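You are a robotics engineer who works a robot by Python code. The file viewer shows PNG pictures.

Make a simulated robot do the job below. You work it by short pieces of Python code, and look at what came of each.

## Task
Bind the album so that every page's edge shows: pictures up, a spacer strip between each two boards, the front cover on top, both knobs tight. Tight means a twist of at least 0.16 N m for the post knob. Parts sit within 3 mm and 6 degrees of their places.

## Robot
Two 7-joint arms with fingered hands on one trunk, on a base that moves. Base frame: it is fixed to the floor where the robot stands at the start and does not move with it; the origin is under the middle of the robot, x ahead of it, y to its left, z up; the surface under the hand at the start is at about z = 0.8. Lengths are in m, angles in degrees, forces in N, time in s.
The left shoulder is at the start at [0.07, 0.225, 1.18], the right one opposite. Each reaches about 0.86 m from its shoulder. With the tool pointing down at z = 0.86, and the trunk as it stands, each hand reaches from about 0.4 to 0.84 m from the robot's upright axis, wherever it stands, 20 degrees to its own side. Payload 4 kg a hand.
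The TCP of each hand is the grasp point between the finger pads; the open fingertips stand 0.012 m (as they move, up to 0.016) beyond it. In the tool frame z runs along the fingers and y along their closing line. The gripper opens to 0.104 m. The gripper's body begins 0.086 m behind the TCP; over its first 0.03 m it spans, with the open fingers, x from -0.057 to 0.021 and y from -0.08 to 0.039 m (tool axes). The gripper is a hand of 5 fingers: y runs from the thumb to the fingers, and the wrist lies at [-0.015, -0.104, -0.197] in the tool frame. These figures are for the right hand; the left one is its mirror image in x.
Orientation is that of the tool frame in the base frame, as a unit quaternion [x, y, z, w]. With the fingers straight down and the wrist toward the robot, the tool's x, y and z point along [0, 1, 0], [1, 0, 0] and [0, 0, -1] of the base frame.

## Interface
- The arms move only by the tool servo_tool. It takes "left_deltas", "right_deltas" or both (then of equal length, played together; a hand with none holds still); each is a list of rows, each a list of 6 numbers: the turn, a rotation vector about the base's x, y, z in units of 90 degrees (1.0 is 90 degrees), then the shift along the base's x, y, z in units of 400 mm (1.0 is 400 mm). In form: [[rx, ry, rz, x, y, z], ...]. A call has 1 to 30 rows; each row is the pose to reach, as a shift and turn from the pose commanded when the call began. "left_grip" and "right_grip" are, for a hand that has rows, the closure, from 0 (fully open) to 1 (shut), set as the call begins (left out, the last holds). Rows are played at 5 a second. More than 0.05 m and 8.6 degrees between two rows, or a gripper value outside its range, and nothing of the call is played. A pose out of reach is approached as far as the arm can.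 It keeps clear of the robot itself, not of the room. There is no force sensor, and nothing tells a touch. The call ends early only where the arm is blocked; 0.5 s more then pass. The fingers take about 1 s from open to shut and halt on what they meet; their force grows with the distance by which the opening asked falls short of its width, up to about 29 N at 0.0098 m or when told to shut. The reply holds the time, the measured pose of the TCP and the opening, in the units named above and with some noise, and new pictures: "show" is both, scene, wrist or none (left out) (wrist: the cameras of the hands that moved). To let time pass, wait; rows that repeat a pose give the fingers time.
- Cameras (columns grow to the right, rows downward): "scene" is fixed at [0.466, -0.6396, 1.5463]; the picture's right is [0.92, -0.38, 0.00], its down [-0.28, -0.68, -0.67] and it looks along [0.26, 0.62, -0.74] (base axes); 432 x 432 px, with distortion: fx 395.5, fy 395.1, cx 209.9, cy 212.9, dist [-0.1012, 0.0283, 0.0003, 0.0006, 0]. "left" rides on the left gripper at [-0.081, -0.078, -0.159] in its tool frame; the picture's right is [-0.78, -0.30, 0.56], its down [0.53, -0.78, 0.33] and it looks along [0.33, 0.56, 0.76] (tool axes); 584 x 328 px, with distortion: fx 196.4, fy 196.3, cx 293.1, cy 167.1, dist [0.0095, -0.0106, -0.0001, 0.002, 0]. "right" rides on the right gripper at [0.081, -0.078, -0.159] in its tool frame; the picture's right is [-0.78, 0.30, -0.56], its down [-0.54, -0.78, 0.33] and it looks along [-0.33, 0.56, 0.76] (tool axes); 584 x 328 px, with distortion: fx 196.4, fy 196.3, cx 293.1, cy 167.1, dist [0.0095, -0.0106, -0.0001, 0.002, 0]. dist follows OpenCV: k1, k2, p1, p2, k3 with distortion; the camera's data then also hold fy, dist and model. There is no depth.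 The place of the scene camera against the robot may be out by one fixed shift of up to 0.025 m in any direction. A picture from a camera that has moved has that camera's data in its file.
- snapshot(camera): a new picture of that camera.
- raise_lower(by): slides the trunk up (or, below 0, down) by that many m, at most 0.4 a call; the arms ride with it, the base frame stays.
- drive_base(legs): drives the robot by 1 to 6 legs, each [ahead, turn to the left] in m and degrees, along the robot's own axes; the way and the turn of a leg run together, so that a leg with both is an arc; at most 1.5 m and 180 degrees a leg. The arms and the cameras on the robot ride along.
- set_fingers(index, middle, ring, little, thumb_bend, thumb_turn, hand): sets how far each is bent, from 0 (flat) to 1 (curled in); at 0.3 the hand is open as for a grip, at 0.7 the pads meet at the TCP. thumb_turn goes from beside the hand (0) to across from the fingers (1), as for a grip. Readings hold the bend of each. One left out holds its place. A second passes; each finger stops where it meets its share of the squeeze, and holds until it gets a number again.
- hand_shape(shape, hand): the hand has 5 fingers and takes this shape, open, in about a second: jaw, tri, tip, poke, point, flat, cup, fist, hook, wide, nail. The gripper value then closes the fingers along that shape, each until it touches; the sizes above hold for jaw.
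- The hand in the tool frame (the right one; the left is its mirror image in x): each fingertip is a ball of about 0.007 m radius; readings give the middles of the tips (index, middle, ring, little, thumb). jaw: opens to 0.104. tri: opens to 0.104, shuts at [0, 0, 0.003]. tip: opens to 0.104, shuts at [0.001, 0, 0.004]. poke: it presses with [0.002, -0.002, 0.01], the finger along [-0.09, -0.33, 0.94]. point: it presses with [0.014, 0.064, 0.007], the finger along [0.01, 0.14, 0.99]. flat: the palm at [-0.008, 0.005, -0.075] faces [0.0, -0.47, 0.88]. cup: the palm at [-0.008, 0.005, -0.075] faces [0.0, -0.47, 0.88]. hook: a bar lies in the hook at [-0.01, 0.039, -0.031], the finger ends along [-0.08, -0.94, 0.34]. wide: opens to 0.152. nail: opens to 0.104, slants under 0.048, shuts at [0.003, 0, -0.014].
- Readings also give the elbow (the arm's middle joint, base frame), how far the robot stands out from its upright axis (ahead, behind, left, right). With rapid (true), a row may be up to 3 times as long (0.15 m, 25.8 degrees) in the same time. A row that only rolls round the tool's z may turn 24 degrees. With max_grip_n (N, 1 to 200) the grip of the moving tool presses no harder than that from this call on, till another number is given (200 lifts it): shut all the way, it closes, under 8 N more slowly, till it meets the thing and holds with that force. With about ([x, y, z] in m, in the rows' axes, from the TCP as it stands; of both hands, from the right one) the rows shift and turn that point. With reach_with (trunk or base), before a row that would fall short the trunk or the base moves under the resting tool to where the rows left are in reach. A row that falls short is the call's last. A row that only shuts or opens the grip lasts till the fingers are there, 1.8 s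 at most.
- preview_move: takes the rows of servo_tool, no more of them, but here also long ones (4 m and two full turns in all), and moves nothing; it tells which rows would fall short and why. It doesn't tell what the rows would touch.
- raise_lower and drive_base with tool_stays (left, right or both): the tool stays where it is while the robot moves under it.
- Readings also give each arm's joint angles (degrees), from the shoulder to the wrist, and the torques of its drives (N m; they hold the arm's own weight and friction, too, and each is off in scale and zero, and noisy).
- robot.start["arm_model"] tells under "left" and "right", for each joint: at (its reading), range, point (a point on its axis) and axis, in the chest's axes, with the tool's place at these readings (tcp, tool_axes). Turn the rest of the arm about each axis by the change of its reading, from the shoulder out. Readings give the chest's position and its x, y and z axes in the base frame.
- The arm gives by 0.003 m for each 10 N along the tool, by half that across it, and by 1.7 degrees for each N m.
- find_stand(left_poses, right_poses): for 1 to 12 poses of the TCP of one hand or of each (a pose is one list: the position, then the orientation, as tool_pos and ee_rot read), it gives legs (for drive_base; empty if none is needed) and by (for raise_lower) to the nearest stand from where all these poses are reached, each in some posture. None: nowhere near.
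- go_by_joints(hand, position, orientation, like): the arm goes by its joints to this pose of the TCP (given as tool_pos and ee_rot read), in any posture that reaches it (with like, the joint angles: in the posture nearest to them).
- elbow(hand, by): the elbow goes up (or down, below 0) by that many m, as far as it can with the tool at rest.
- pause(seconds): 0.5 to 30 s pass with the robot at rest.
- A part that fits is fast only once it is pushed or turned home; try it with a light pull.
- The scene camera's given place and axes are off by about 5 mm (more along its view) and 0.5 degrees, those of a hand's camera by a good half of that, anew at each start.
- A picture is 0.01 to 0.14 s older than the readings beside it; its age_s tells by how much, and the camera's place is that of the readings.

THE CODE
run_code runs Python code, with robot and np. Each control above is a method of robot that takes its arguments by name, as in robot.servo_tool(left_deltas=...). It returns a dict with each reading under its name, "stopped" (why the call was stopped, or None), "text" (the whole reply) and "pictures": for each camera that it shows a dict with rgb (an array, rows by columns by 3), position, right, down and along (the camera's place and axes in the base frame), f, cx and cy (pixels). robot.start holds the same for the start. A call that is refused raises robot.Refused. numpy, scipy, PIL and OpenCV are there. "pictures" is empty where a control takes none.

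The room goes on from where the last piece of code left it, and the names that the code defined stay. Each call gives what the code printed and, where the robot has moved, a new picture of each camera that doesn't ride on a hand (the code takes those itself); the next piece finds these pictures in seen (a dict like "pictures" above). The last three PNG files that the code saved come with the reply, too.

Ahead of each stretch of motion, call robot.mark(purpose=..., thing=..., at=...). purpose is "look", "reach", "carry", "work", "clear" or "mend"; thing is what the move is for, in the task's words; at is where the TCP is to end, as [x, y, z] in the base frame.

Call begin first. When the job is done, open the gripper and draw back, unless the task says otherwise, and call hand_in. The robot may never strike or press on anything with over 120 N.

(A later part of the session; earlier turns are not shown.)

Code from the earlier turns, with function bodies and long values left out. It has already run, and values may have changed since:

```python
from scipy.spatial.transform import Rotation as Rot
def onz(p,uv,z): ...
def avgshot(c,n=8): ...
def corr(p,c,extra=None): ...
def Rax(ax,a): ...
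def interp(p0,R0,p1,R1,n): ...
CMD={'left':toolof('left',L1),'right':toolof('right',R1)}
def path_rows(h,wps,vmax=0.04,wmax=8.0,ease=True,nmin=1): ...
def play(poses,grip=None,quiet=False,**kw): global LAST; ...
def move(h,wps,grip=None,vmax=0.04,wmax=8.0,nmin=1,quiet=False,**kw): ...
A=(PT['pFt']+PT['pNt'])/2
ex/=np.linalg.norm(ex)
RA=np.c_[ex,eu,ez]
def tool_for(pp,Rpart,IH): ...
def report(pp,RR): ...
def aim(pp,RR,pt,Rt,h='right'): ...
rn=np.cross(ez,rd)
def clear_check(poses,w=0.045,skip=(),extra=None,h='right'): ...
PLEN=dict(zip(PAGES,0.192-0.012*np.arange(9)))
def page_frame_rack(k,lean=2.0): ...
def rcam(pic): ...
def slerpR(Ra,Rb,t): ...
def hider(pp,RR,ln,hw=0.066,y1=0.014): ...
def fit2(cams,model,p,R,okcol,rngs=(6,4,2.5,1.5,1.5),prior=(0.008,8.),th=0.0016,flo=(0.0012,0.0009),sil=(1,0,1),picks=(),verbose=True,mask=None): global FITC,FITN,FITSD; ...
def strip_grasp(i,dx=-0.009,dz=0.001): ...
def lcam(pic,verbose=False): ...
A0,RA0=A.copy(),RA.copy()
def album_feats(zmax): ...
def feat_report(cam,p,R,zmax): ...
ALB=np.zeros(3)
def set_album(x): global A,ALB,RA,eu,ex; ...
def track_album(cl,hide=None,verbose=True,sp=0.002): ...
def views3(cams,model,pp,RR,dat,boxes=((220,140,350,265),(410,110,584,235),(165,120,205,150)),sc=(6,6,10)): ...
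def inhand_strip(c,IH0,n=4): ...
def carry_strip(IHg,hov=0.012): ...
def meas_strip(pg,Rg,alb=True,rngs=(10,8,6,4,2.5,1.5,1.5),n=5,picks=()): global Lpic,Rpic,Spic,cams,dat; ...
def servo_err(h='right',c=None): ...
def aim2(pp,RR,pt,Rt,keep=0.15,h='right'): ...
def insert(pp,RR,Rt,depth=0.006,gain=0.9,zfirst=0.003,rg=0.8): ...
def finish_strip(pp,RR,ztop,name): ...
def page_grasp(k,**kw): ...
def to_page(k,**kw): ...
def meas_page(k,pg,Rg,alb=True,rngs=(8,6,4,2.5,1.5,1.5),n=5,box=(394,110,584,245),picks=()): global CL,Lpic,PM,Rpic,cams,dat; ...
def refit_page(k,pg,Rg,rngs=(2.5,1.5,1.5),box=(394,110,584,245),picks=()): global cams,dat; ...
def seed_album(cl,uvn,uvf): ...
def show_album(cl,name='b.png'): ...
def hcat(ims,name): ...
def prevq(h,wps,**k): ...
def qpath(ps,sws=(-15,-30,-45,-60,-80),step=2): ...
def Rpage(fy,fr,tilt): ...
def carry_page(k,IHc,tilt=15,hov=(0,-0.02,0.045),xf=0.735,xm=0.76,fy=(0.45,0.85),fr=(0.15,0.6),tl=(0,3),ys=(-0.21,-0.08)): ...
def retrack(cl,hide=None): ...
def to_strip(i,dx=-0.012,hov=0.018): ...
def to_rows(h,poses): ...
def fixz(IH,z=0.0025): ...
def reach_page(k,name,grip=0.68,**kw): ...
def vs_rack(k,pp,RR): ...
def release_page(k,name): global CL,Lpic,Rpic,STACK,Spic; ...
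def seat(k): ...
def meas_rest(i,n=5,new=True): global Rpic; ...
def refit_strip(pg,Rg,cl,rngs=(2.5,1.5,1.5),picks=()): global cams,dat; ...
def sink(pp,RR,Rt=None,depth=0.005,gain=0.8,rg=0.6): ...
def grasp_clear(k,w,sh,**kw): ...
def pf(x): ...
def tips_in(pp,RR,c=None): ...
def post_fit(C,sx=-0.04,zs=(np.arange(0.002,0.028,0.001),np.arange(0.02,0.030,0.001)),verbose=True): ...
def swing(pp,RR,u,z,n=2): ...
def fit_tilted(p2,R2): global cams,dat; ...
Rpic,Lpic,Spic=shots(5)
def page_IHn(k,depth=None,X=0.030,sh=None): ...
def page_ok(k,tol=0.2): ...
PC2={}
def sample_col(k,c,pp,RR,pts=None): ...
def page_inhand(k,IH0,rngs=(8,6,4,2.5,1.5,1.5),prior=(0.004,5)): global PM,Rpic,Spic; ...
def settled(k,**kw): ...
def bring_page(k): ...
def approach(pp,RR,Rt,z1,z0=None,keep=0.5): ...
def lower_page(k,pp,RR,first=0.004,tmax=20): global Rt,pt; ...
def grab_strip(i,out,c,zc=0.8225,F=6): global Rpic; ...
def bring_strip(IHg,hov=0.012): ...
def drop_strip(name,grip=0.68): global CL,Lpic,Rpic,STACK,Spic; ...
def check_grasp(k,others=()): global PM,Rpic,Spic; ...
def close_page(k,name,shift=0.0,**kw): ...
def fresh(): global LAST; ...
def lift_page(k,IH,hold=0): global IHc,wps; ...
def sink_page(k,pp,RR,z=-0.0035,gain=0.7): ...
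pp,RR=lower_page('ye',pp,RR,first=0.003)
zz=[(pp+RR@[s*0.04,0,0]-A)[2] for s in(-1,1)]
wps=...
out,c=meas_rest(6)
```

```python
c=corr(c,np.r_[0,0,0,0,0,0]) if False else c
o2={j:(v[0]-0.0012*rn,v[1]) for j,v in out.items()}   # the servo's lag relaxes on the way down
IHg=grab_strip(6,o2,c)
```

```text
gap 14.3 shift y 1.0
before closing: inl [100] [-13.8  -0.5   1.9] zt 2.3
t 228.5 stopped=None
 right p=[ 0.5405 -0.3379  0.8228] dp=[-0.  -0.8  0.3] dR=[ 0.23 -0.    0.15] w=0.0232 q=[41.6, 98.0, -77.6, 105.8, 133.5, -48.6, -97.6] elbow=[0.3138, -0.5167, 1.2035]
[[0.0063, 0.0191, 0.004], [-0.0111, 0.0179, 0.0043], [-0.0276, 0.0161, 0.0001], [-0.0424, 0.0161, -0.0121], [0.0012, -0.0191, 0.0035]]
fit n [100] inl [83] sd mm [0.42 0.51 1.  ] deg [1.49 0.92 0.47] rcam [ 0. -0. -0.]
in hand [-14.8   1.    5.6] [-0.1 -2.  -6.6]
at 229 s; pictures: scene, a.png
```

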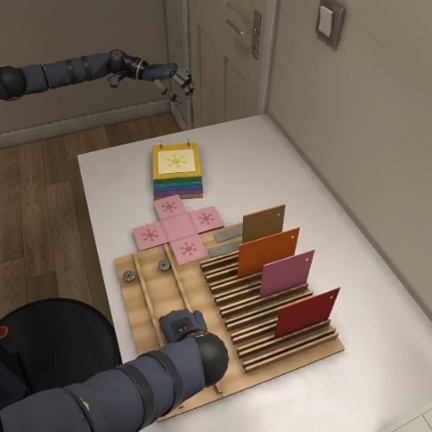

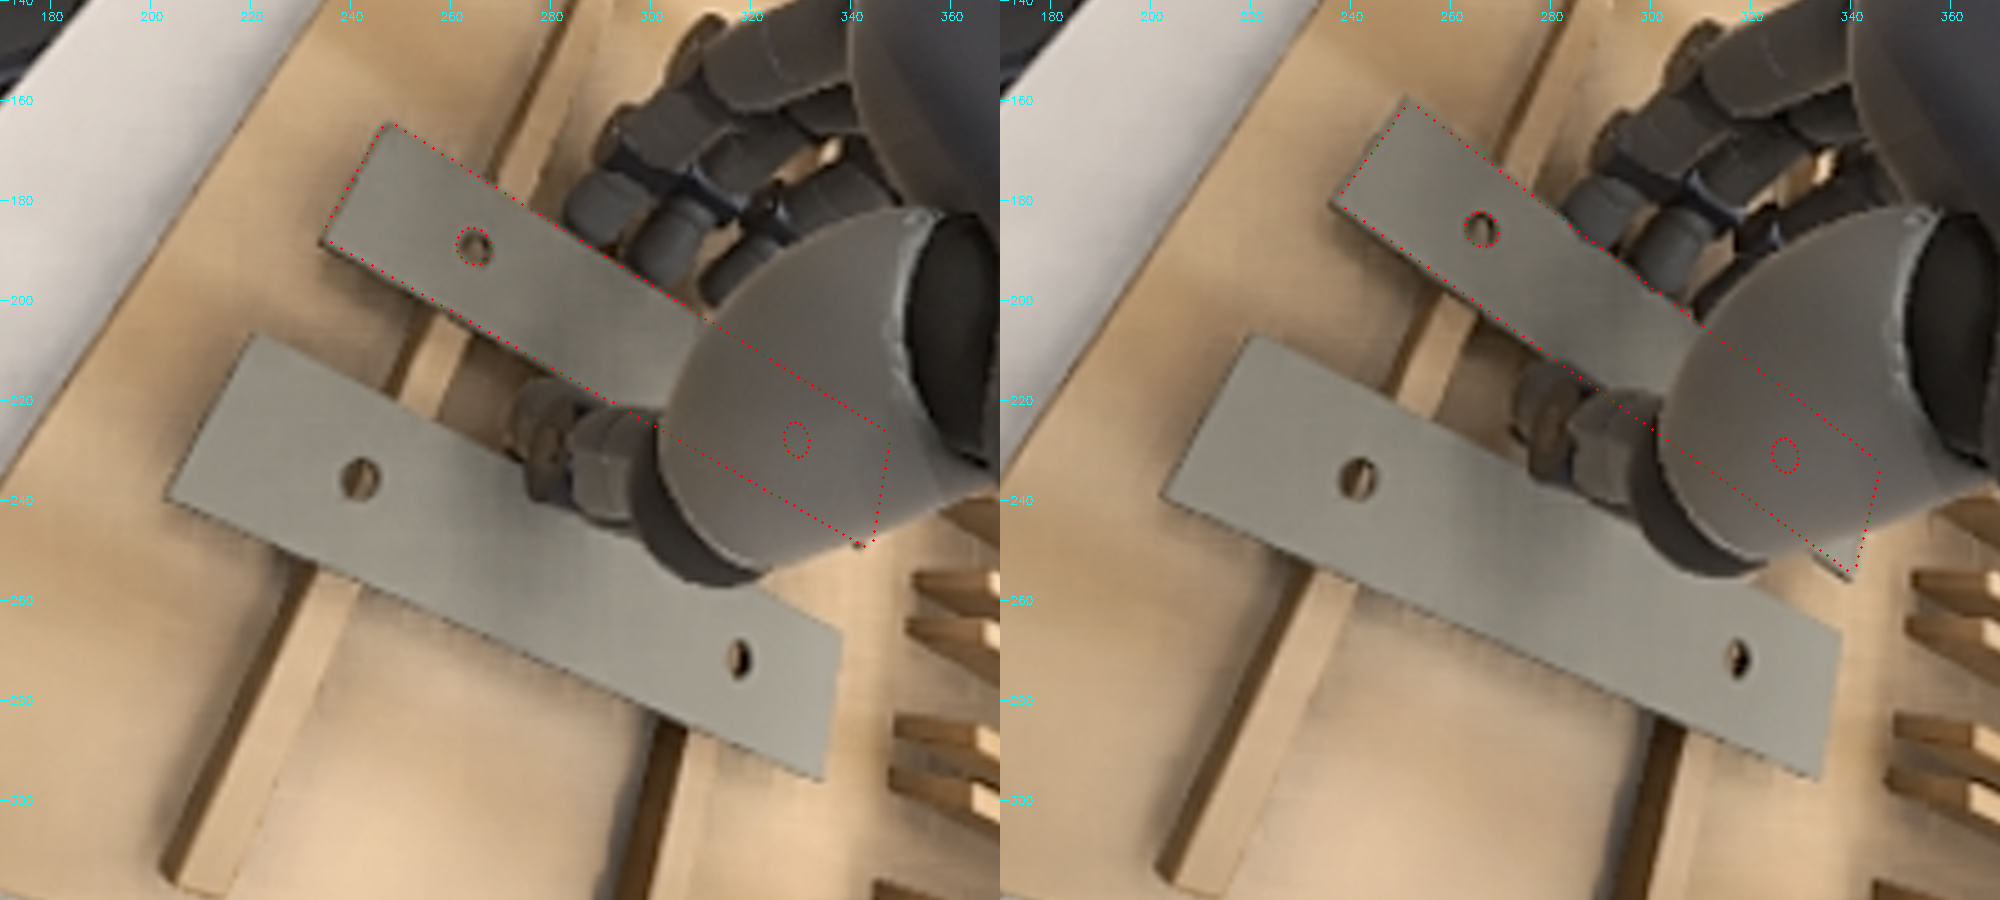

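```python
pp,RR=bring_strip(IHg)
```

```text
clear {'strips': (0.036, 0), 'pNt': (0.022, 15), 'pFt': (0.021, 16), 'layer2': (0.037, 16), 'layer3': (0.033, 16), 'layer4': (0.029, 16), 'layer5': (0.025, 16)}
20 every row is in reach
t 233.2 stopped=None
 right p=[0.721  0.2447 0.8616] dp=[-2.6  0.4 -0.1] dR=[-0.02 -0.05  0.22] w=0.0215 q=[66.6, 4.7, -72.0, 62.7, 69.3, -55.0, -15.4] elbow=[0.5598, -0.1367, 1.0555]
[[0.0059, 0.0177, 0.0036], [-0.0111, 0.0179, 0.0043], [-0.0276, 0.0161, 0.0001], [-0.0428, 0.0147, -0.0131], [-0.0016, -0.0187, 0.0027]]
fit n [93, 75, 55] inl [74, 68, 49] sd mm [0.22 0.45 0.38] deg [0.52 0.3  0.2 ] rcam [-0.8  0.1  0.2]
near hole [-2.19 -2.15 11.6 ] far hole [-2.22 -0.2  10.73] rot deg (about ex,u,z) [-0.08  0.62  1.4 ]
at 233 s; pictures: scene, a.png
```

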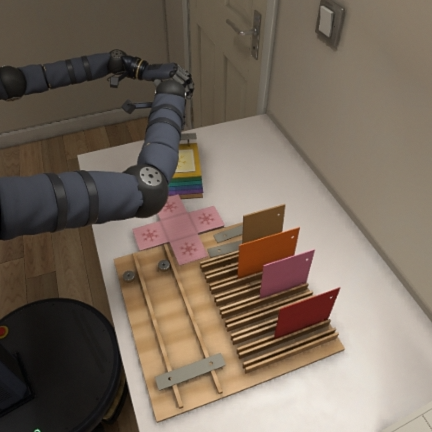

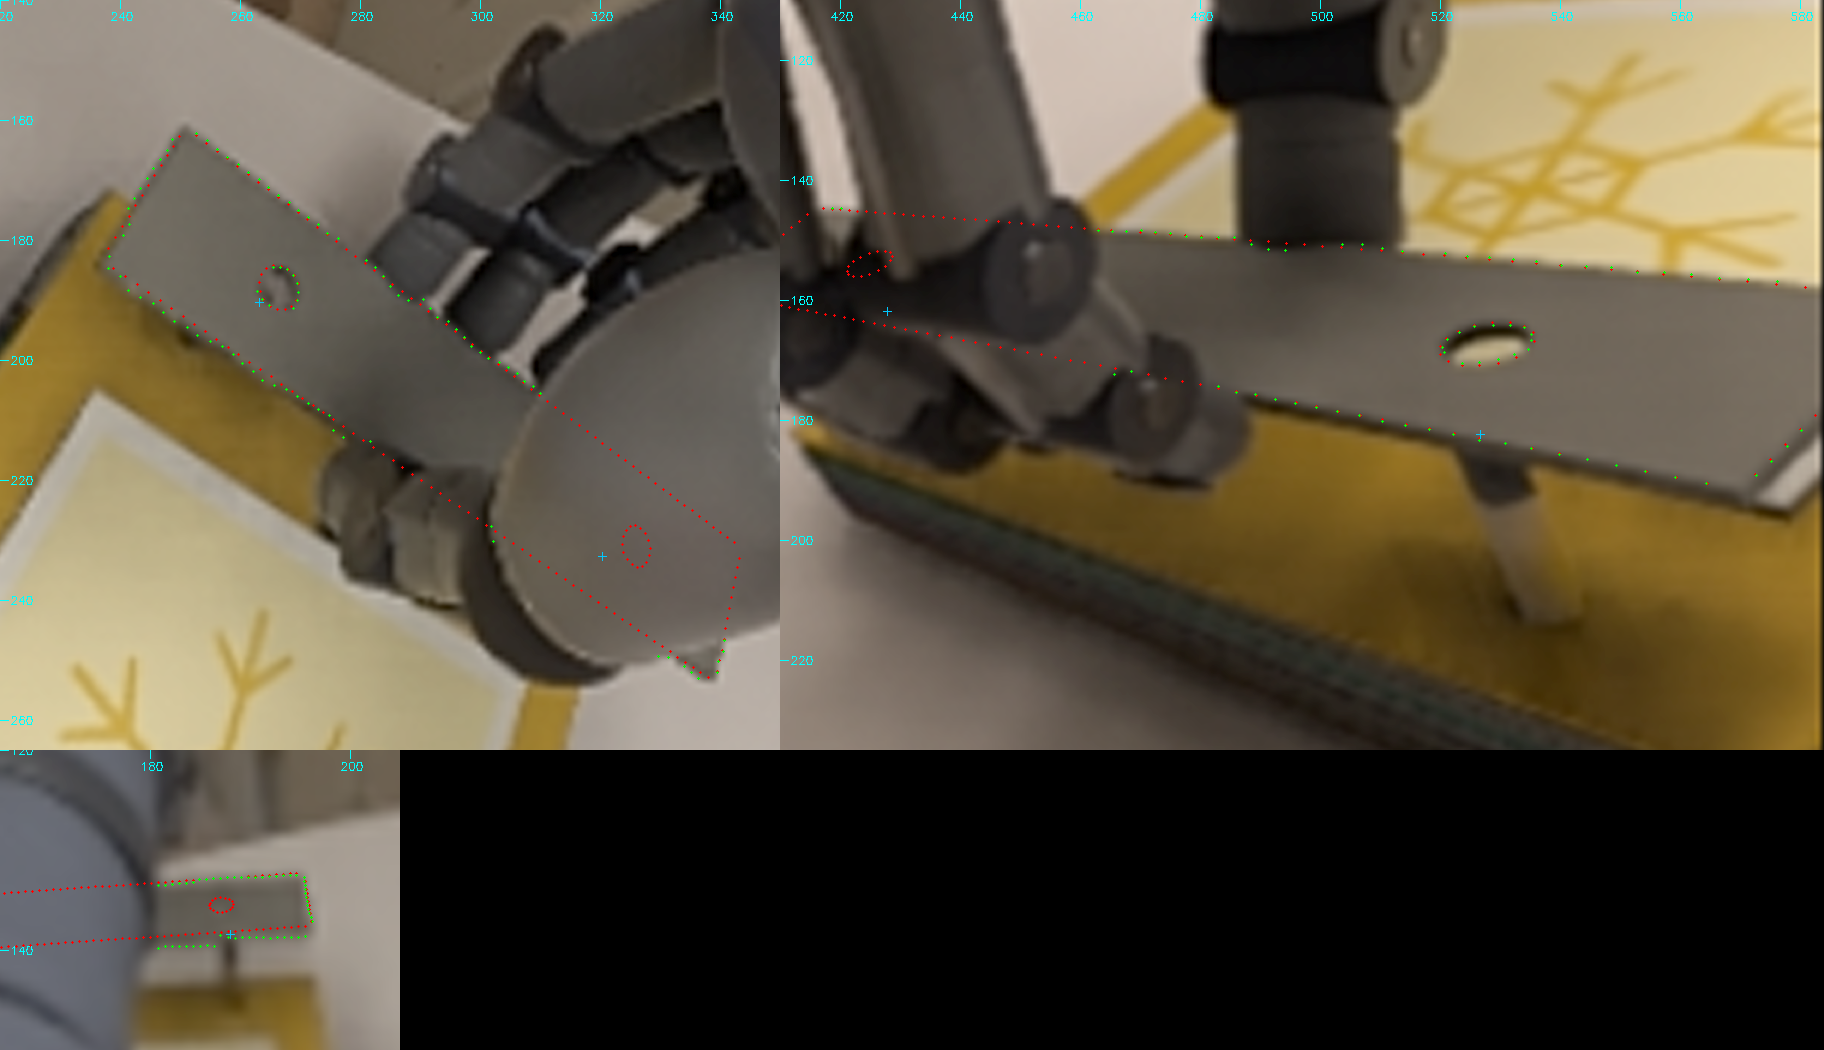

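```python
Rt=slerpR(RR,RA,0.8);r=approach(pp,RR,Rt,0.004,keep=0.15)
pp,RR=meas_strip(A+[0,0,.004],Rt,alb=False,rngs=(4,2.5,1.5,1.5))
```

```text
servo err [-3.   0.5 -0.2]
(0.01758207251233624, 'layer5', 16, 0)
t 234.2 stopped=None
 right p=[0.7218 0.2446 0.8543] dp=[-1.8 -0.8  0.1] dR=[-0.09 -0.11  0.3 ] w=0.0216 q=[66.8, 4.6, -73.7, 62.5, 68.7, -53.6, -13.7] elbow=[0.5598, -0.1367, 1.0555]
fit n [97, 77, 57] inl [77, 71, 56] sd mm [0.22 0.42 0.38] deg [0.55 0.32 0.2 ] rcam [ 1.  -0.   0.4]
near hole [-0.94 -0.09  4.49] far hole [-0.95 -1.07  3.93] rot deg (about ex,u,z) [-0.89  0.41 -0.7 ]
at 234 s; pictures: scene, a.png
```

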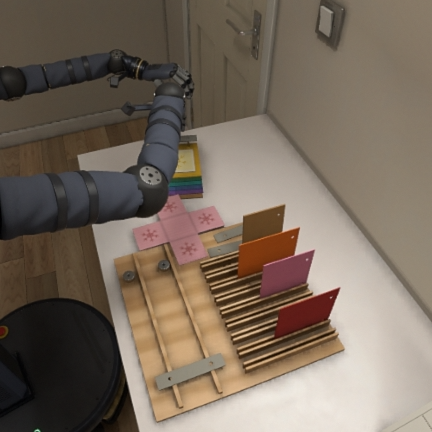

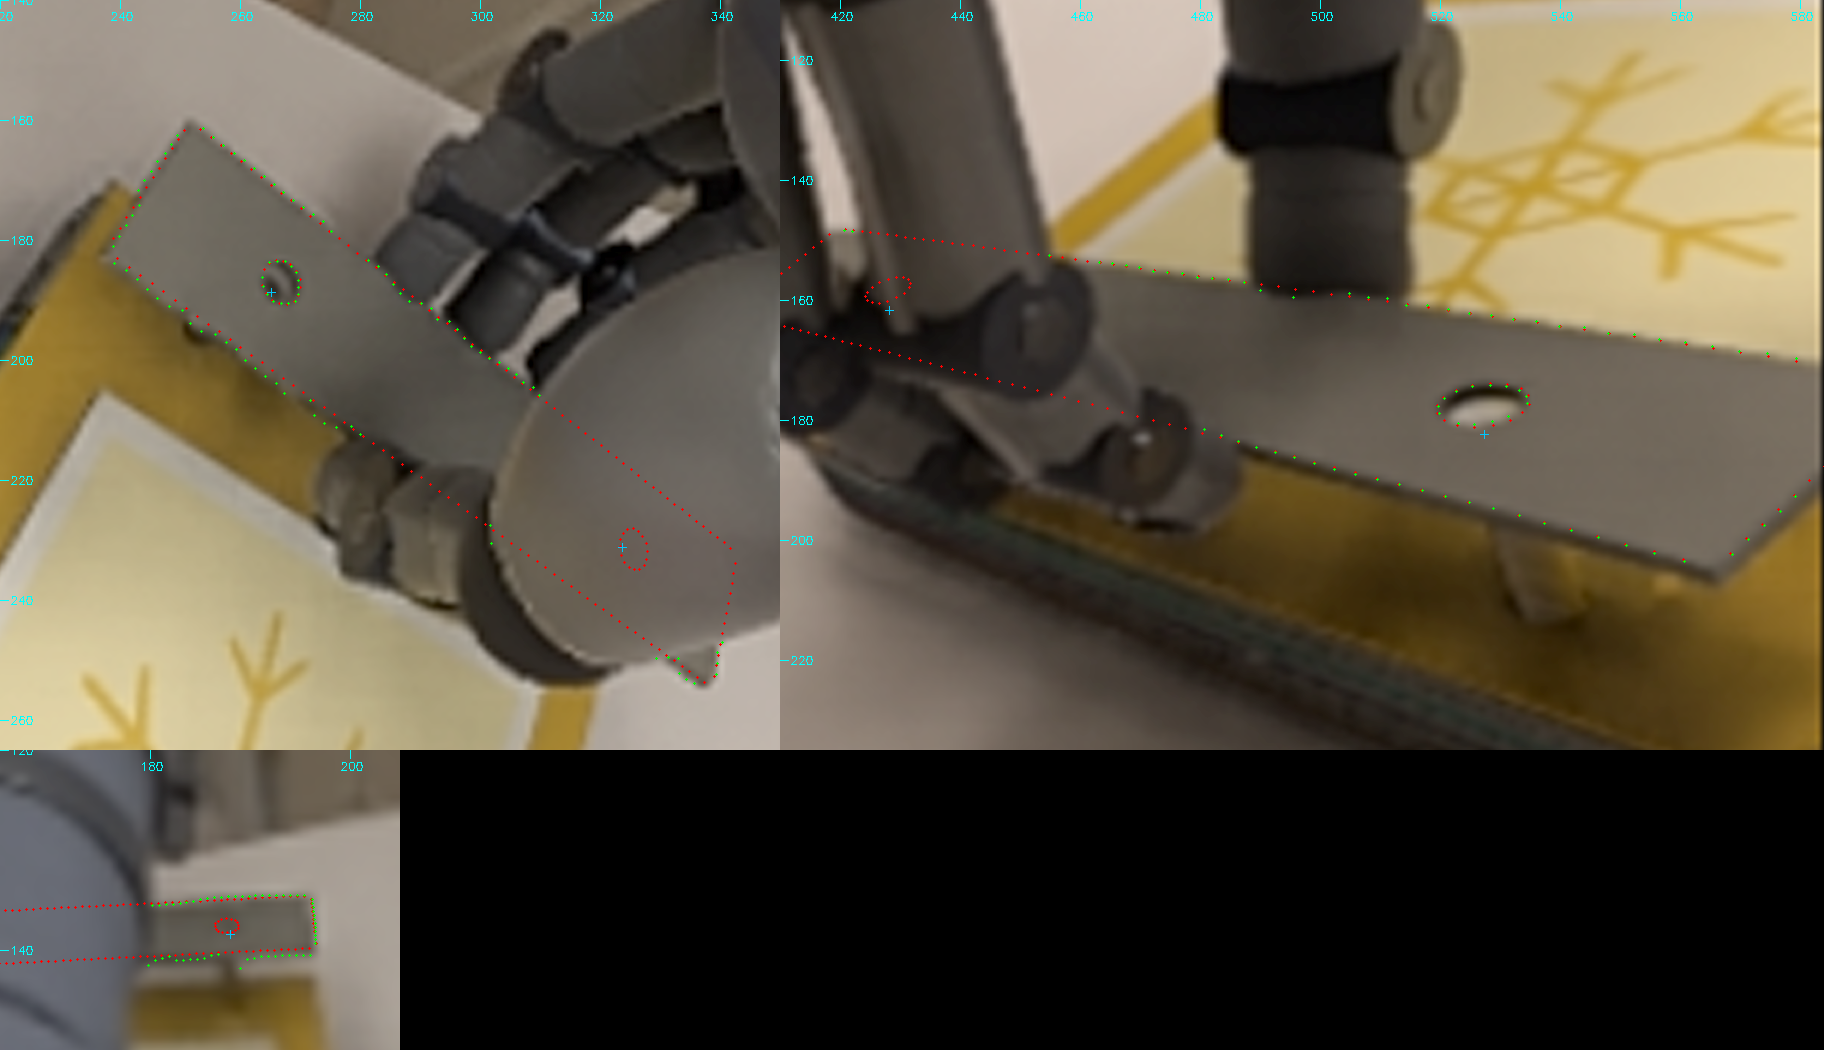

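```python
r=sink(pp,RR,gain=0.5,rg=0.8)
pp,RR=meas_strip(A+[0,0,-.005],RA,alb=False,rngs=(4,2.5,1.5,1.5));print(r['right_fingertips'])
```

```text
t 235.4 stopped=None
 right p=[0.7236 0.2454 0.8463] dp=[-0.5  0.   1.4] dR=[0.08 0.08 0.22] w=0.0216 q=[65.8, 4.6, -73.4, 61.6, 69.1, -52.1, -15.7] elbow=[0.5575, -0.1369, 1.0509]
fit n [95, 85, 54] inl [63, 70, 50] sd mm [0.24 0.43 0.38] deg [0.61 0.27 0.23] rcam [ 0.2  0.  -0.4]
near hole [ 1.01  0.28 -3.42] far hole [ 0.99  0.54 -5.11] rot deg (about ex,u,z) [-0.94  1.21  0.2 ]
[[0.0044, 0.0189, 0.0041], [-0.0111, 0.0179, 0.0043], [-0.0268, 0.0159, 0.0], [-0.0428, 0.0147, -0.0131], [0.0004, -0.019, 0.0033]]
at 236 s; pictures: scene, a.png
```

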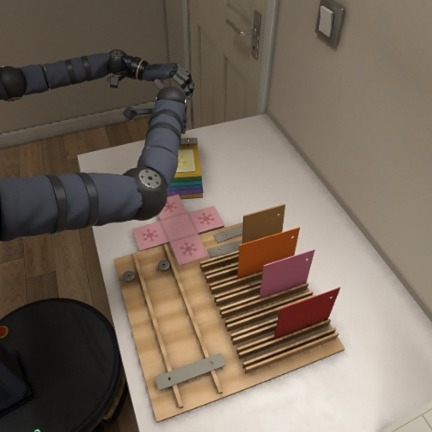

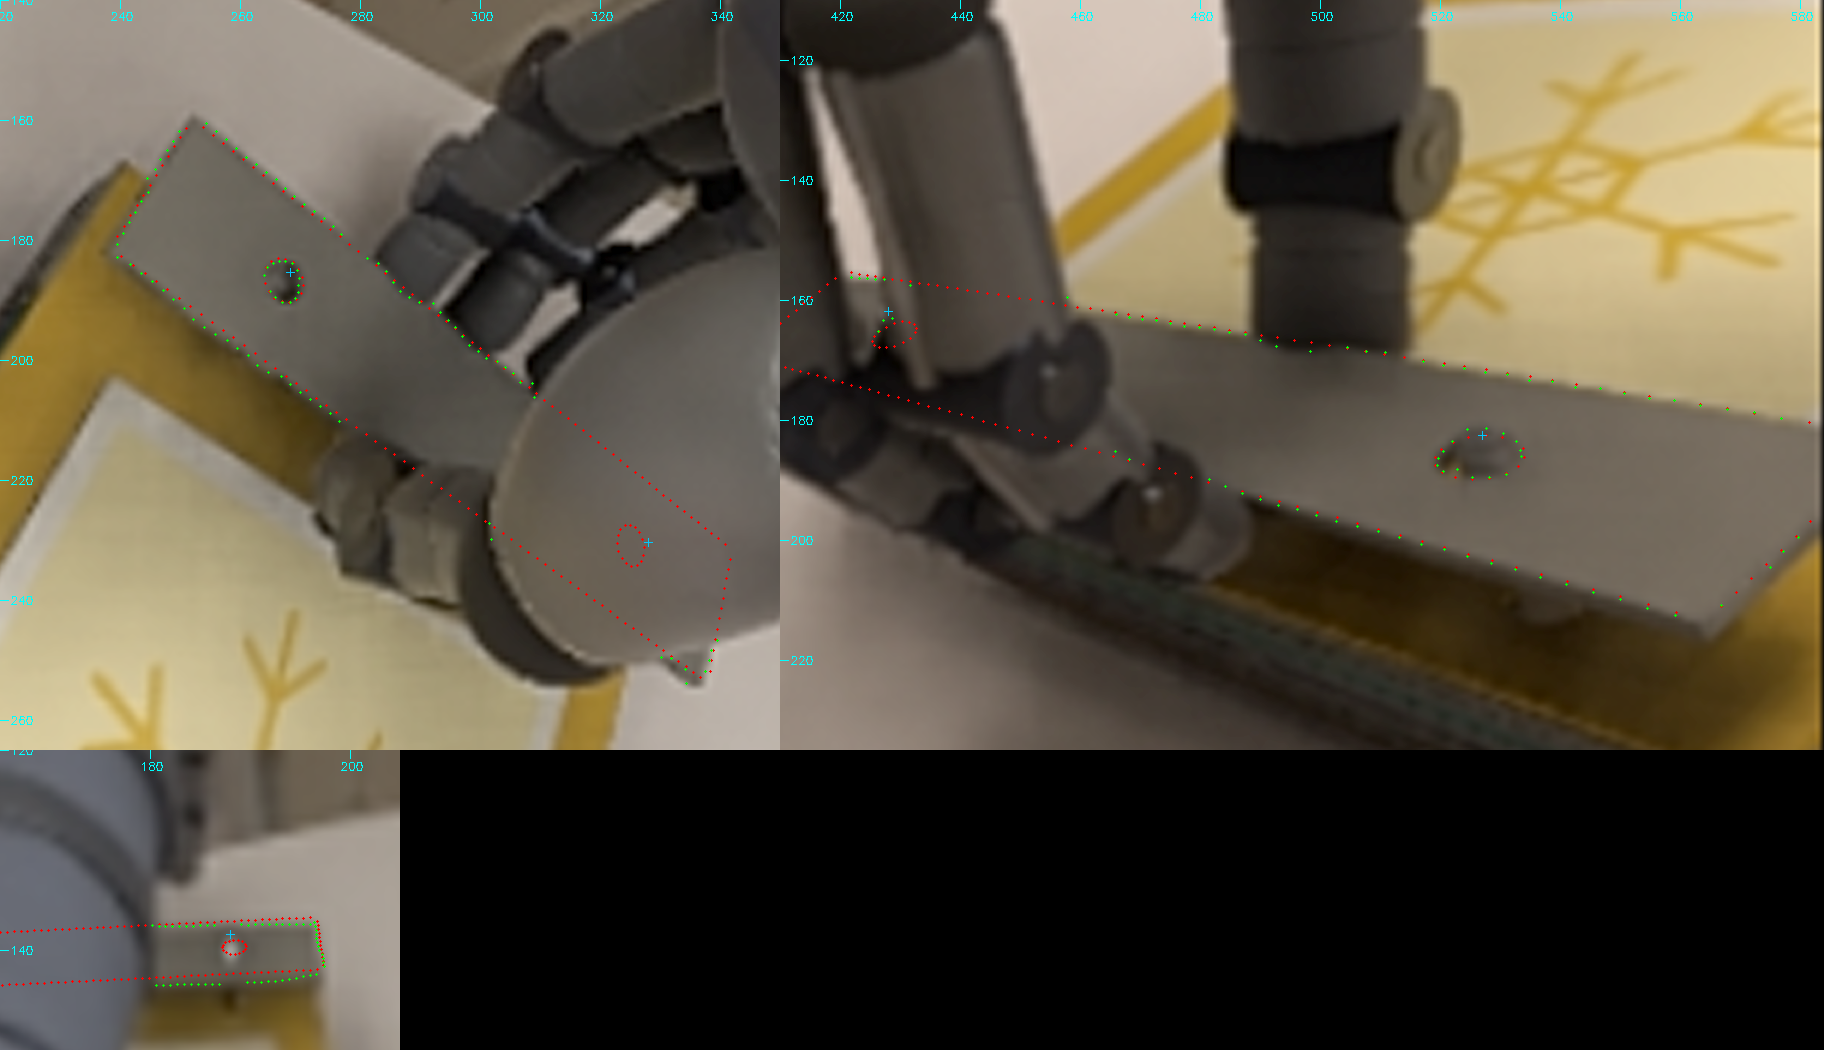

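```python
drop_strip('spacer strip 6')
print(grasp_clear('or',0.033,0))
wps=to_page('or');ps=path_rows('right',wps);ok=prevq('right',wps);print(ok);clear_check(ps,0.033)
```

```text
t 236.9 stopped=None
 right p=[0.7238 0.2457 0.846 ] dp=[-0.3  0.3  1.1] dR=[0.08 0.08 0.22] w=0.0327 q=[65.8, 4.6, -73.4, 61.5, 69.0, -52.1, -15.7] elbow=[0.5575, -0.1369, 1.0509]
{'or': (np.float64(10.3), np.float64(9.5)), 'pi': (np.float64(15.1), np.float64(69.1))}
(True, 26, 'every row is in reach')
clear {'or': (0.009, 24), 'pi': (0.015, 25), 'cov': (0.029, 25), 'slots': (0.033, 25), 'pNt': (0.029, 0), 'pFt': (0.025, 0), 'layer3': (0.036, 0), 'layer4': (0.032, 0), 'layer5': (0.028, 0)}
at 237 s; pictures: scene, a.png
```

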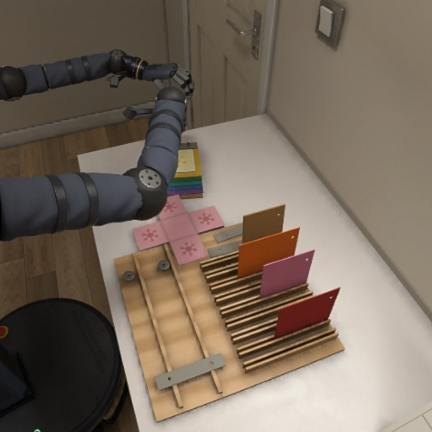

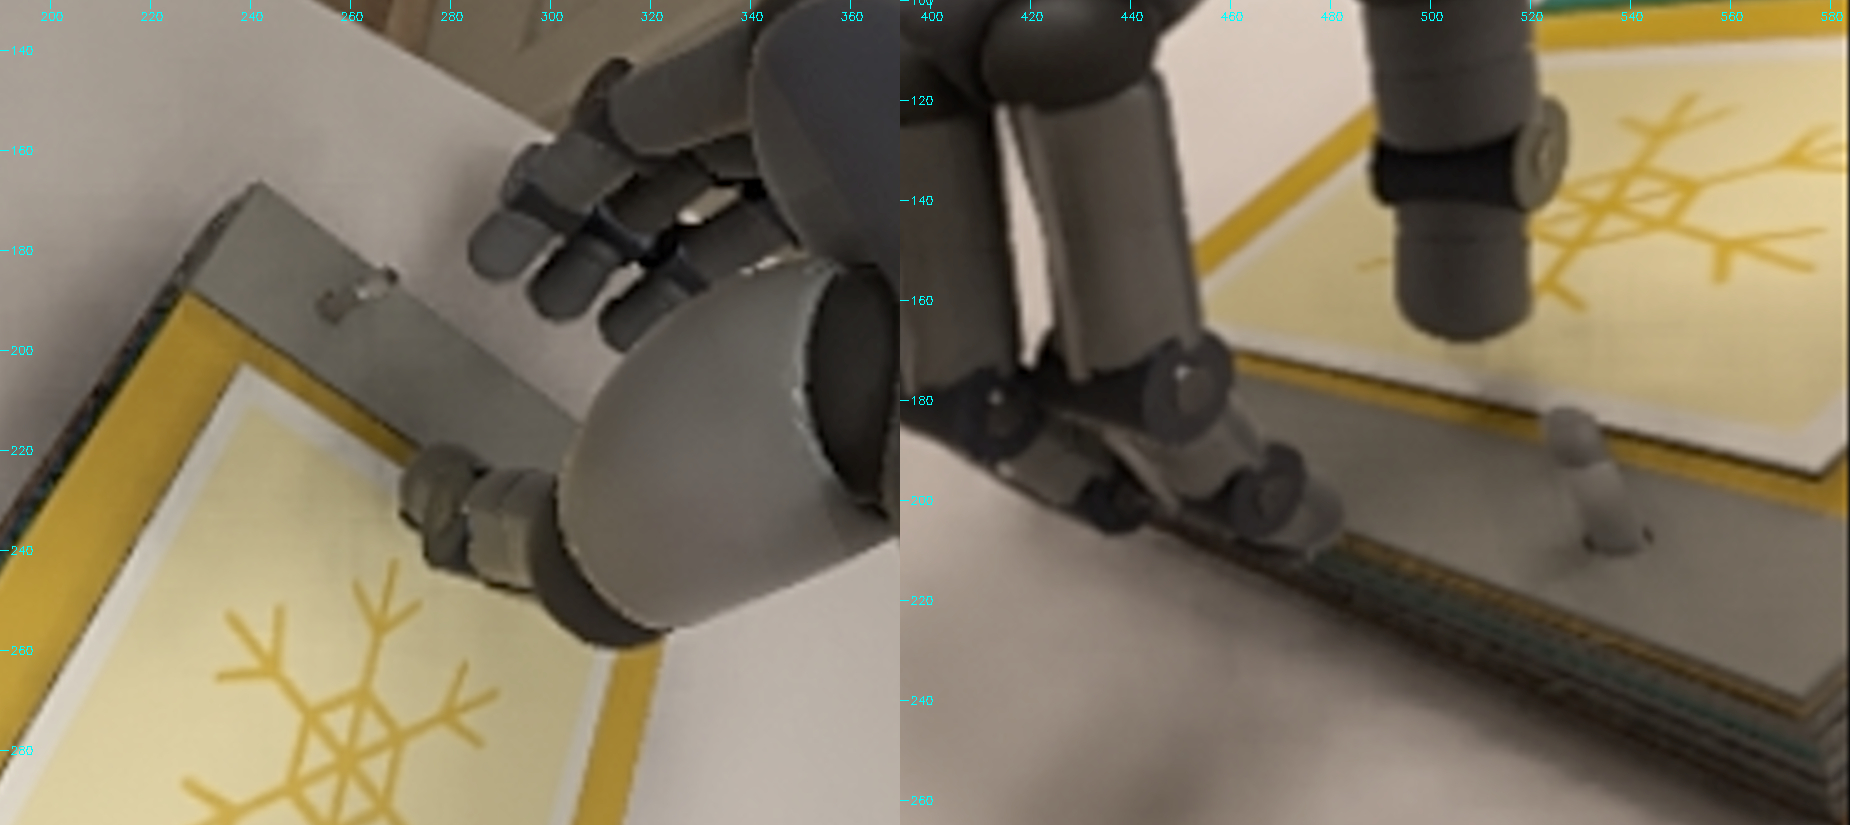

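```python
def close_page(k,name):
    robot.mark(purpose='carry',thing=name,at=tool_for(A,RA,page_IHn(k,sh=0))[0].tolist())
    r=play({'right':[CMD['right']]},{'right':1.0},max_grip_n=20);print(r['right_fingertips'])
r=reach_page('or','orange page')
Rpic=avgshot('right',3);PC2['or']=sample_col('or',rcam(Rpic),*page_frame_rack('or'))
p2,R2=check_grasp('or')
CL=lcam(avgshot('left',5));retrack(CL)
```

```text
t 243.0 stopped=None
 right p=[ 0.7406 -0.2355  0.9053] dp=[1.8 1.6 2.1] dR=[ 0.09 -0.06  0.05] w=0.0342 q=[5.2, 20.8, -22.9, 109.1, -60.1, -90.0, 143.9] elbow=[0.3282, -0.2892, 0.8726]
[[96. 41. 11.]
 [91. 37.  8.]
 [83. 36.  9.]]
fit n [113, 81] inl [102, 74] sd mm [0.56 0.41 0.46] deg [0.38 0.25 0.23] rcam [ 0.1 -0.  -0. ]
or vs map [ 1.4 -0.5 -1.8] [-1.1 -0.2  0.2]
 tips (up, from free end, off face) [[40.3, 31.3, -24.9], [24.6, 25.5, -26.0], [11.0, 16.0, -27.3], [0.7, -1.0, -29.9], [28.0, 33.1, 23.1]]
album mm [ 7.54 -0.38] deg -2.59 sd [0.19 0.16] {'p0-1': (-0.18, 19), 'p0+1': (-0.21, 14), 't0': (-0.05, 7), 'p1-1': (-0.03, 18), 'p1+1': (0.0, 17), 't1': (-0.22, 7), 'edge': (-0.03, 48)}
at 243 s; pictures: scene, a.png
```

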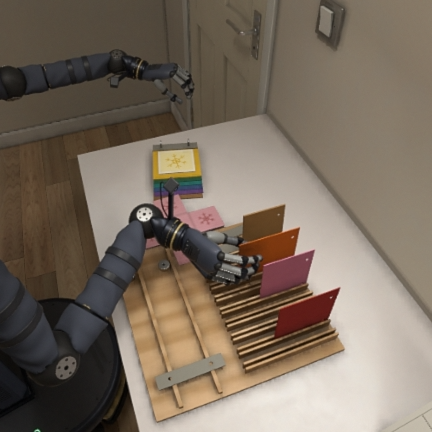

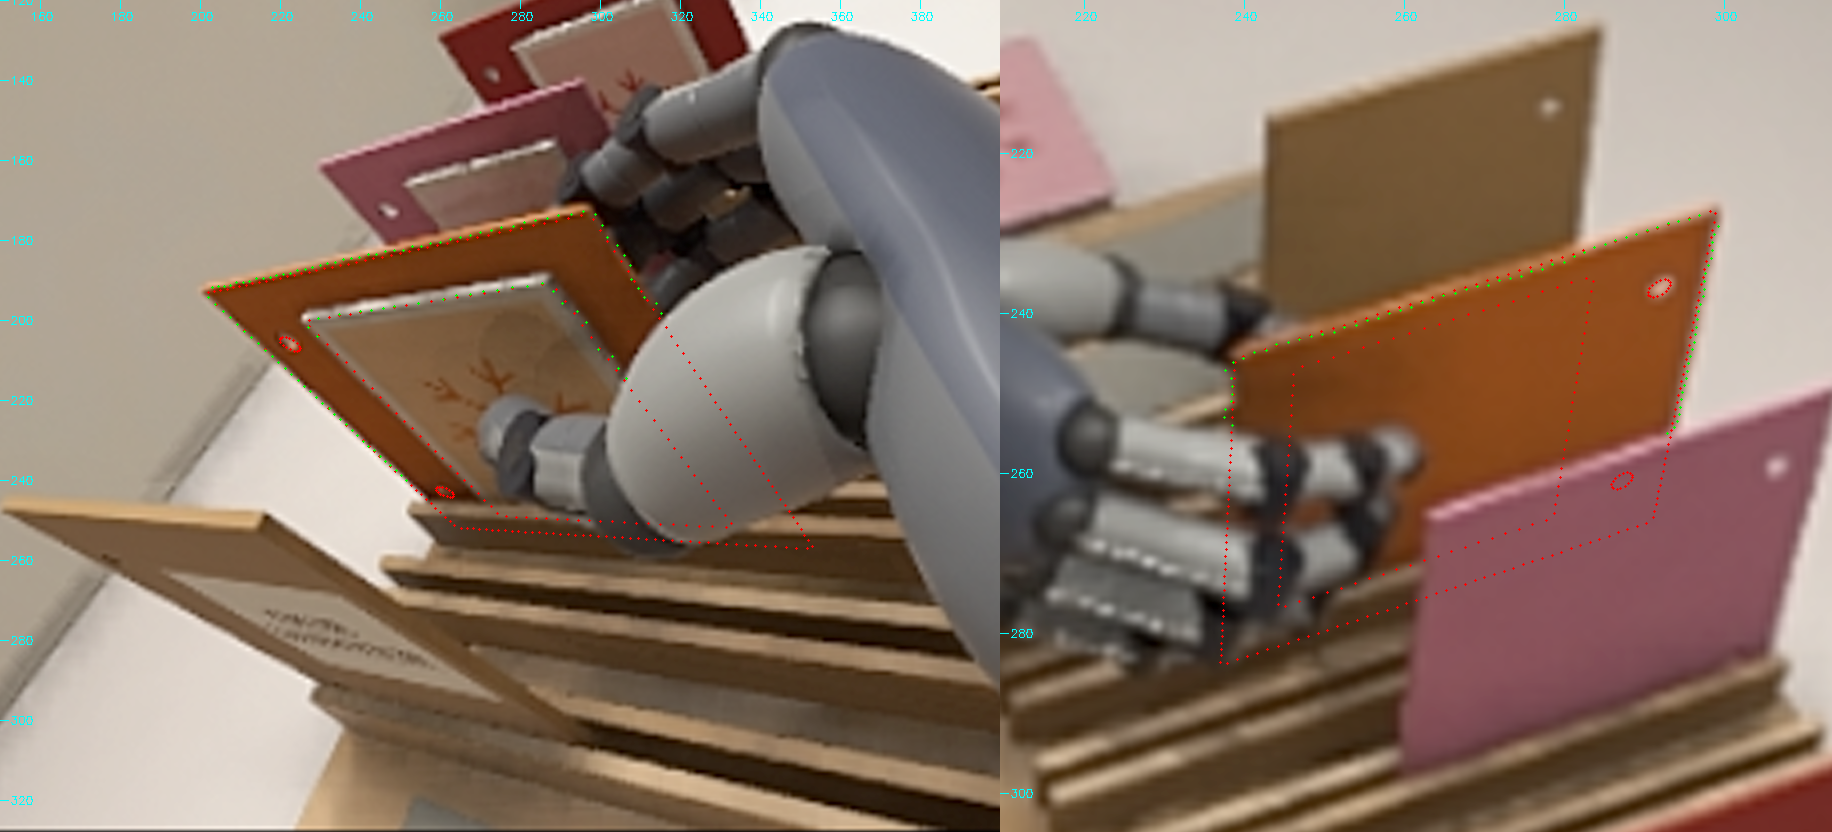

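```python
close_page('or','orange page')
pp,RR,IH=lift_page('or',settled('or',sh=0))
```

```text
t 245.1 stopped=None
 right p=[ 0.7402 -0.2355  0.904 ] dp=[1.4 1.6 0.8] dR=[0.09 0.03 0.03] w=0.0000 q=[5.2, 20.9, -22.8, 109.2, -60.0, -90.0, 143.7] elbow=[0.3282, -0.2892, 0.8726]
[[0.0063, 0.0066, 0.0037], [-0.0097, 0.0049, 0.0038], [-0.0271, 0.0033, 0.0003], [-0.0427, 0.0036, -0.0117], [0.0011, -0.0073, 0.0018]]
t 246.4 stopped=None
 right p=[ 0.739  -0.2362  0.9385] dp=[0.2 0.9 0.3] dR=[ 0.16  0.02 -0.06] w=0.0000 q=[6.8, 20.7, -21.5, 113.9, -59.0, -91.8, 137.6] elbow=[0.3361, -0.2887, 0.8733]
[[0.0066, 0.0067, 0.0042], [-0.0112, 0.0044, 0.0025], [-0.0277, 0.0005, -0.0001], [-0.0418, 0.0027, -0.0129], [0.0011, -0.0073, 0.0018]]
fit n [178, 128] inl [161, 66] sd mm [0.49 0.39 0.52] deg [0.16 0.18 0.15] rcam [ 0.1  0.1 -0.1]
in hand vs guess: grip pt mm [-1.8  2.5  1.9] rot(page axes) [ 0.4 -0.3 -0.6]
vs rack [ 0.2 -2.5 31.7] [ 3.7  0.8 -2.2]
clear {'pi': (0.027, 0), 'cov': (0.038, 13)}
clear {'cov': (0.022, 5), 'slots': (0.026, 0)}
(True, 21, 'every row is in reach')
at 246 s; pictures: scene, a.png
```

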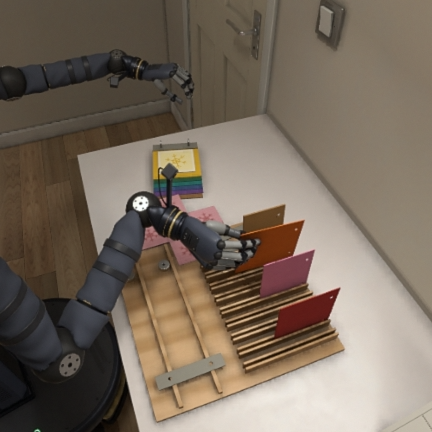

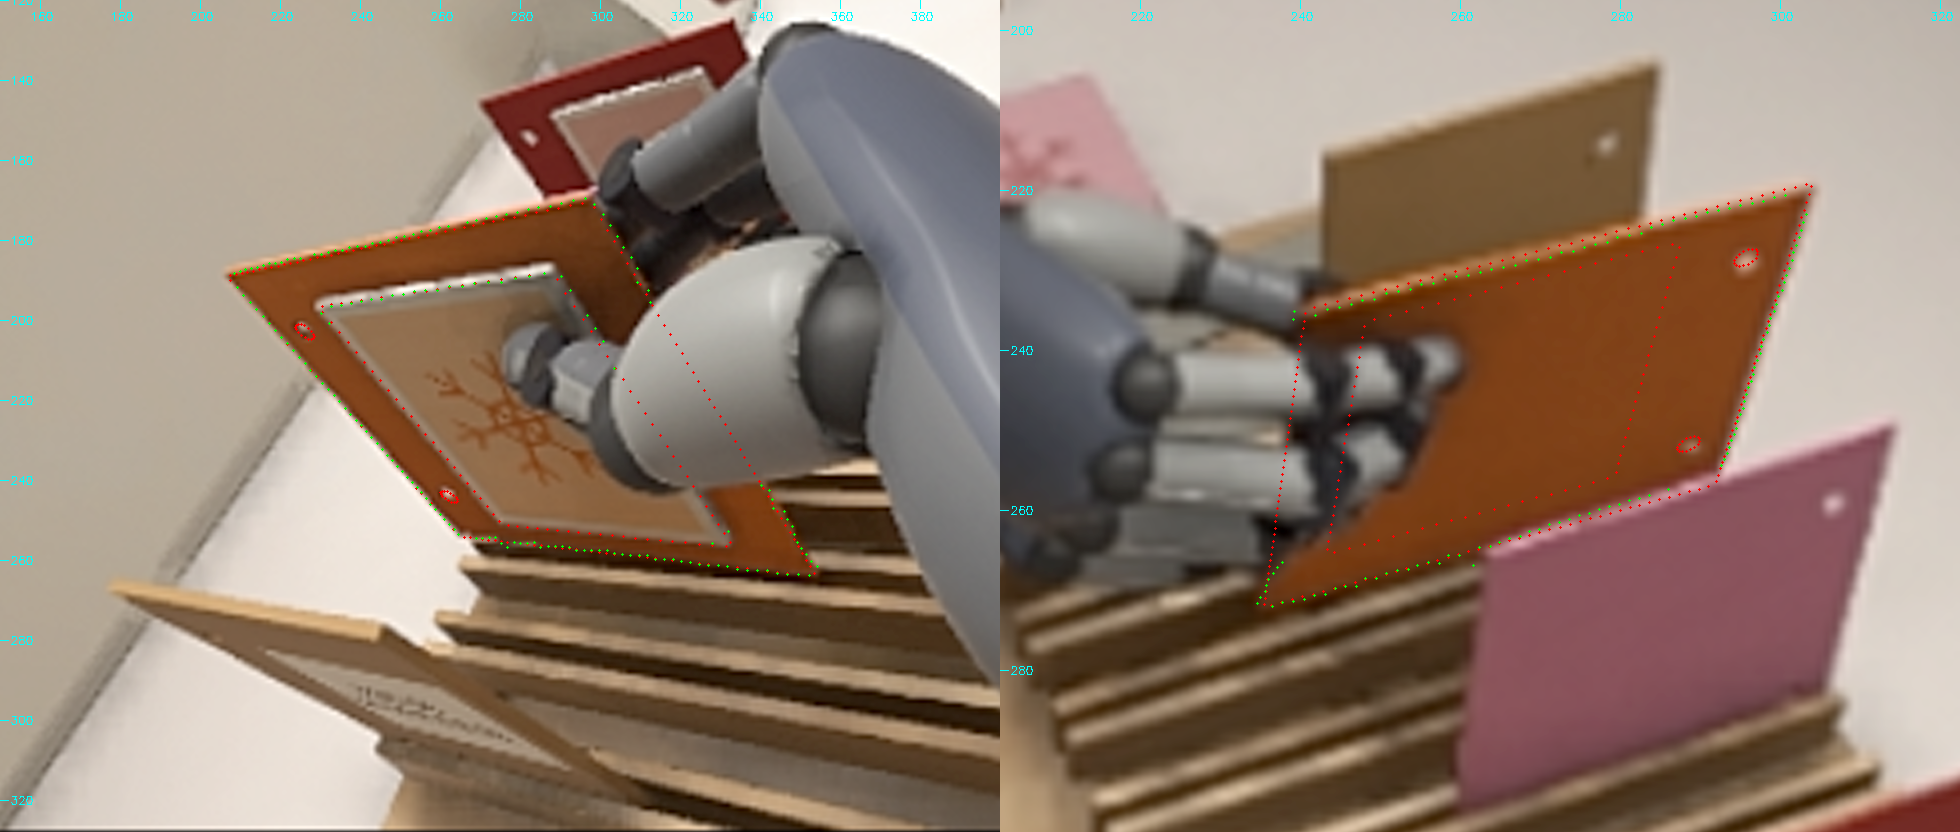

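```python
pp,RR=bring_page('or')
if min(FITN)>110:
    Rt=RA@Rax([1,0,0],-14)
    r=approach(pp,RR,Rt,0.0065,0.015,keep=0.3);print(r['right_fingertips'])
    pp,RR=meas_page('or',A+[0,0,0.0065],Rt,alb=False)
```

```text
t 251.1 stopped=None
 right p=[0.737  0.131  0.9174] dp=[1.2 2.9 2.6] dR=[-0.21 -0.08  0.07] w=0.0000 q=[43.5, 12.6, -30.1, 85.4, 52.9, -91.8, 132.0] elbow=[0.5031, -0.2052, 0.9561]
[[0.0065, 0.0059, 0.0034], [-0.0112, 0.0044, 0.0025], [-0.0281, 0.0025, -0.0006], [-0.0418, 0.0027, -0.0129], [0.0002, -0.0079, 0.0025]]
fit n [179, 170] inl [165, 150] sd mm [0.22 0.44 0.23] deg [0.1  0.09 0.1 ] rcam [-1.4  0.7  0.9]
near hole [  1.5  -17.72  41.4 ] far hole [  1.45 -17.64  44.11] rot deg (about ex,u,z) [-15.71  -1.94  -0.21]
servo err [1.  2.8 2. ]
(0.015266695768564662, 'layer5', 6, 0)
t 253.3 stopped=None
 right p=[0.7419 0.1467 0.8749] dp=[ 1.1  0.2 -1.3] dR=[ 0.11 -0.03  0.16] w=0.0000 q=[42.1, 12.0, -33.0, 78.7, 55.0, -83.7, 128.6] elbow=[0.4983, -0.2, 0.9494]
[[0.0105, 0.005, 0.0044], [-0.0109, 0.0053, 0.004], [-0.0278, 0.0027, 0.0], [-0.0418, 0.0027, -0.0129], [-0.0003, -0.0087, 0.0015]]
fit n [153, 176] inl [143, 162] sd mm [0.21 0.34 0.29] deg [0.12 0.11 0.09] rcam [-0.3  0.6  0.2]
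near hole [ 2.67 -0.84 -0.23] far hole [ 2.34 -0.01  6.96] rot deg (about ex,u,z) [-13.94  -5.2   -0.04]
at 254 s; pictures: scene, a.png
```

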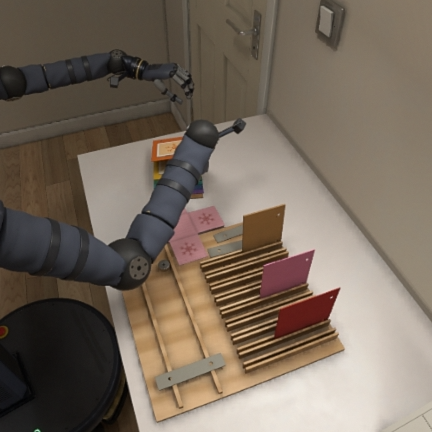

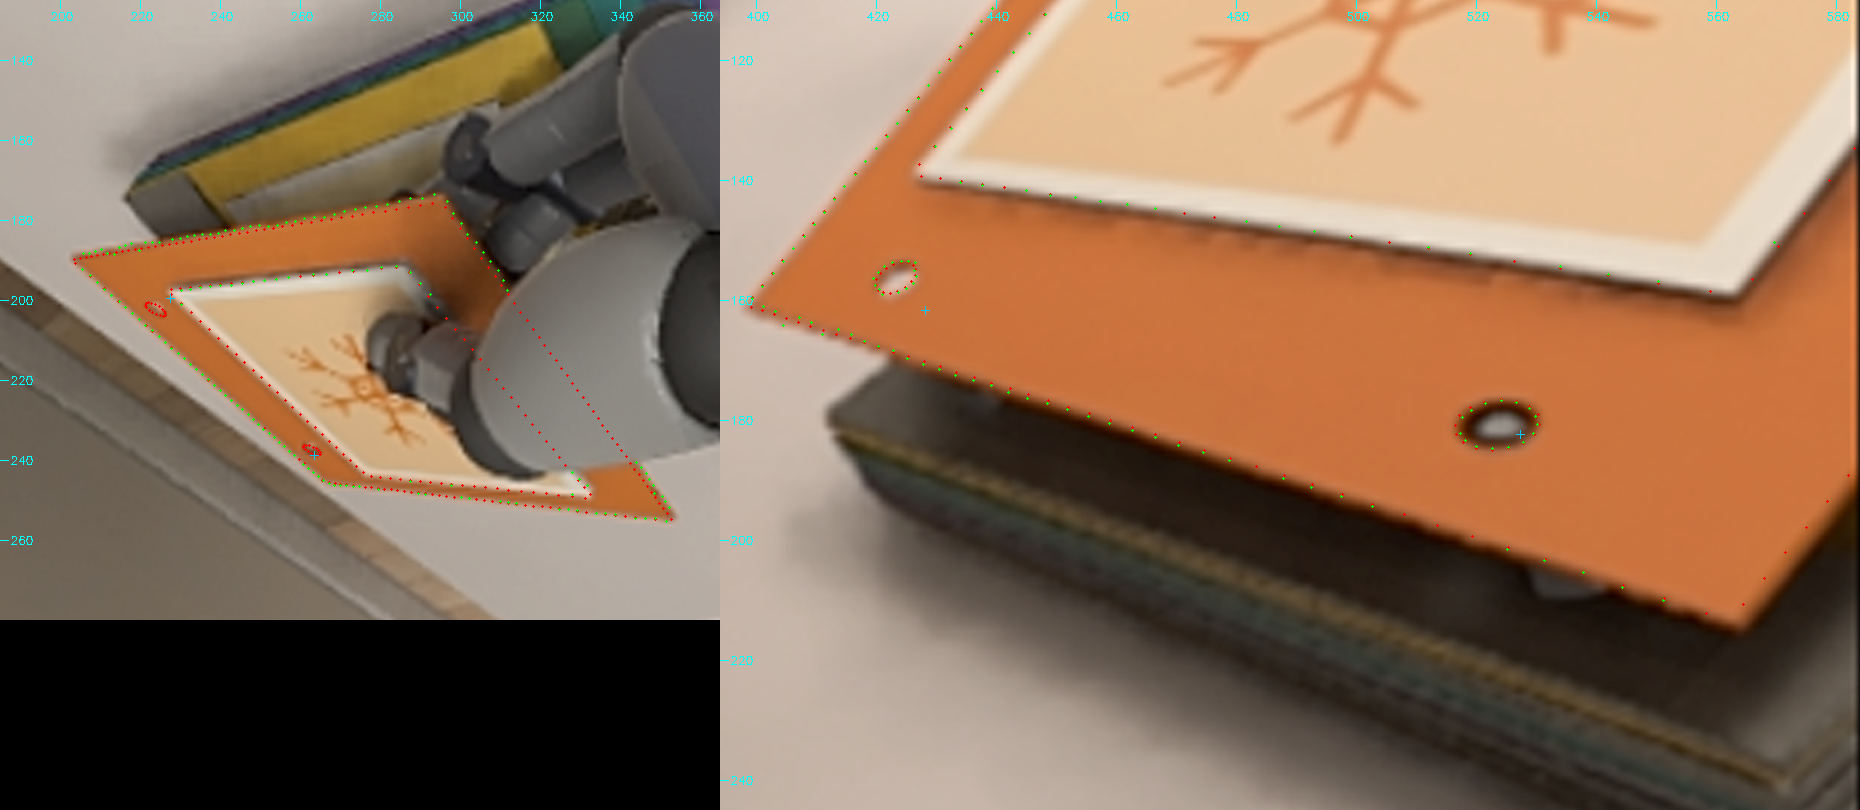

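```python
x0=ALB.copy();print(x0)
def album_from(CL,near=None,sp=0.003):
    """album pose from the bottom edge, both lower shanks and, if given, the near tip's pixel"""
    n_=np.ravel(onz(CL,near,A0[2]));d=RA0.T@(n_-(A-0.04*ex));print('near moved',(d*1000).round(1));x=ALB.copy();set_album([x[0]+d[0],x[1]+d[1],x[2]])
album_from(CL,(523.6,180.9))
track_album(CL,hider(pp,RR,PLEN['or']),sp=0.0015);show_album(CL);report(pp,RR)
Lpic2=Lpic
```

```text
[ 0.0075 -0.0004 -0.0452]
near moved [ 2.3 -0.7  0. ]
album mm [11.02  0.71] deg -3.12 sd [1.22 0.26] {'t0': (-0.45, 2), 'edge': (0.03, 42)}
near hole [-0.73 -2.46 -0.23] far hole [-1.07 -0.9   6.96] rot deg (about ex,u,z) [-13.92  -5.27   0.49]
at 254 s; pictures: b.png
```

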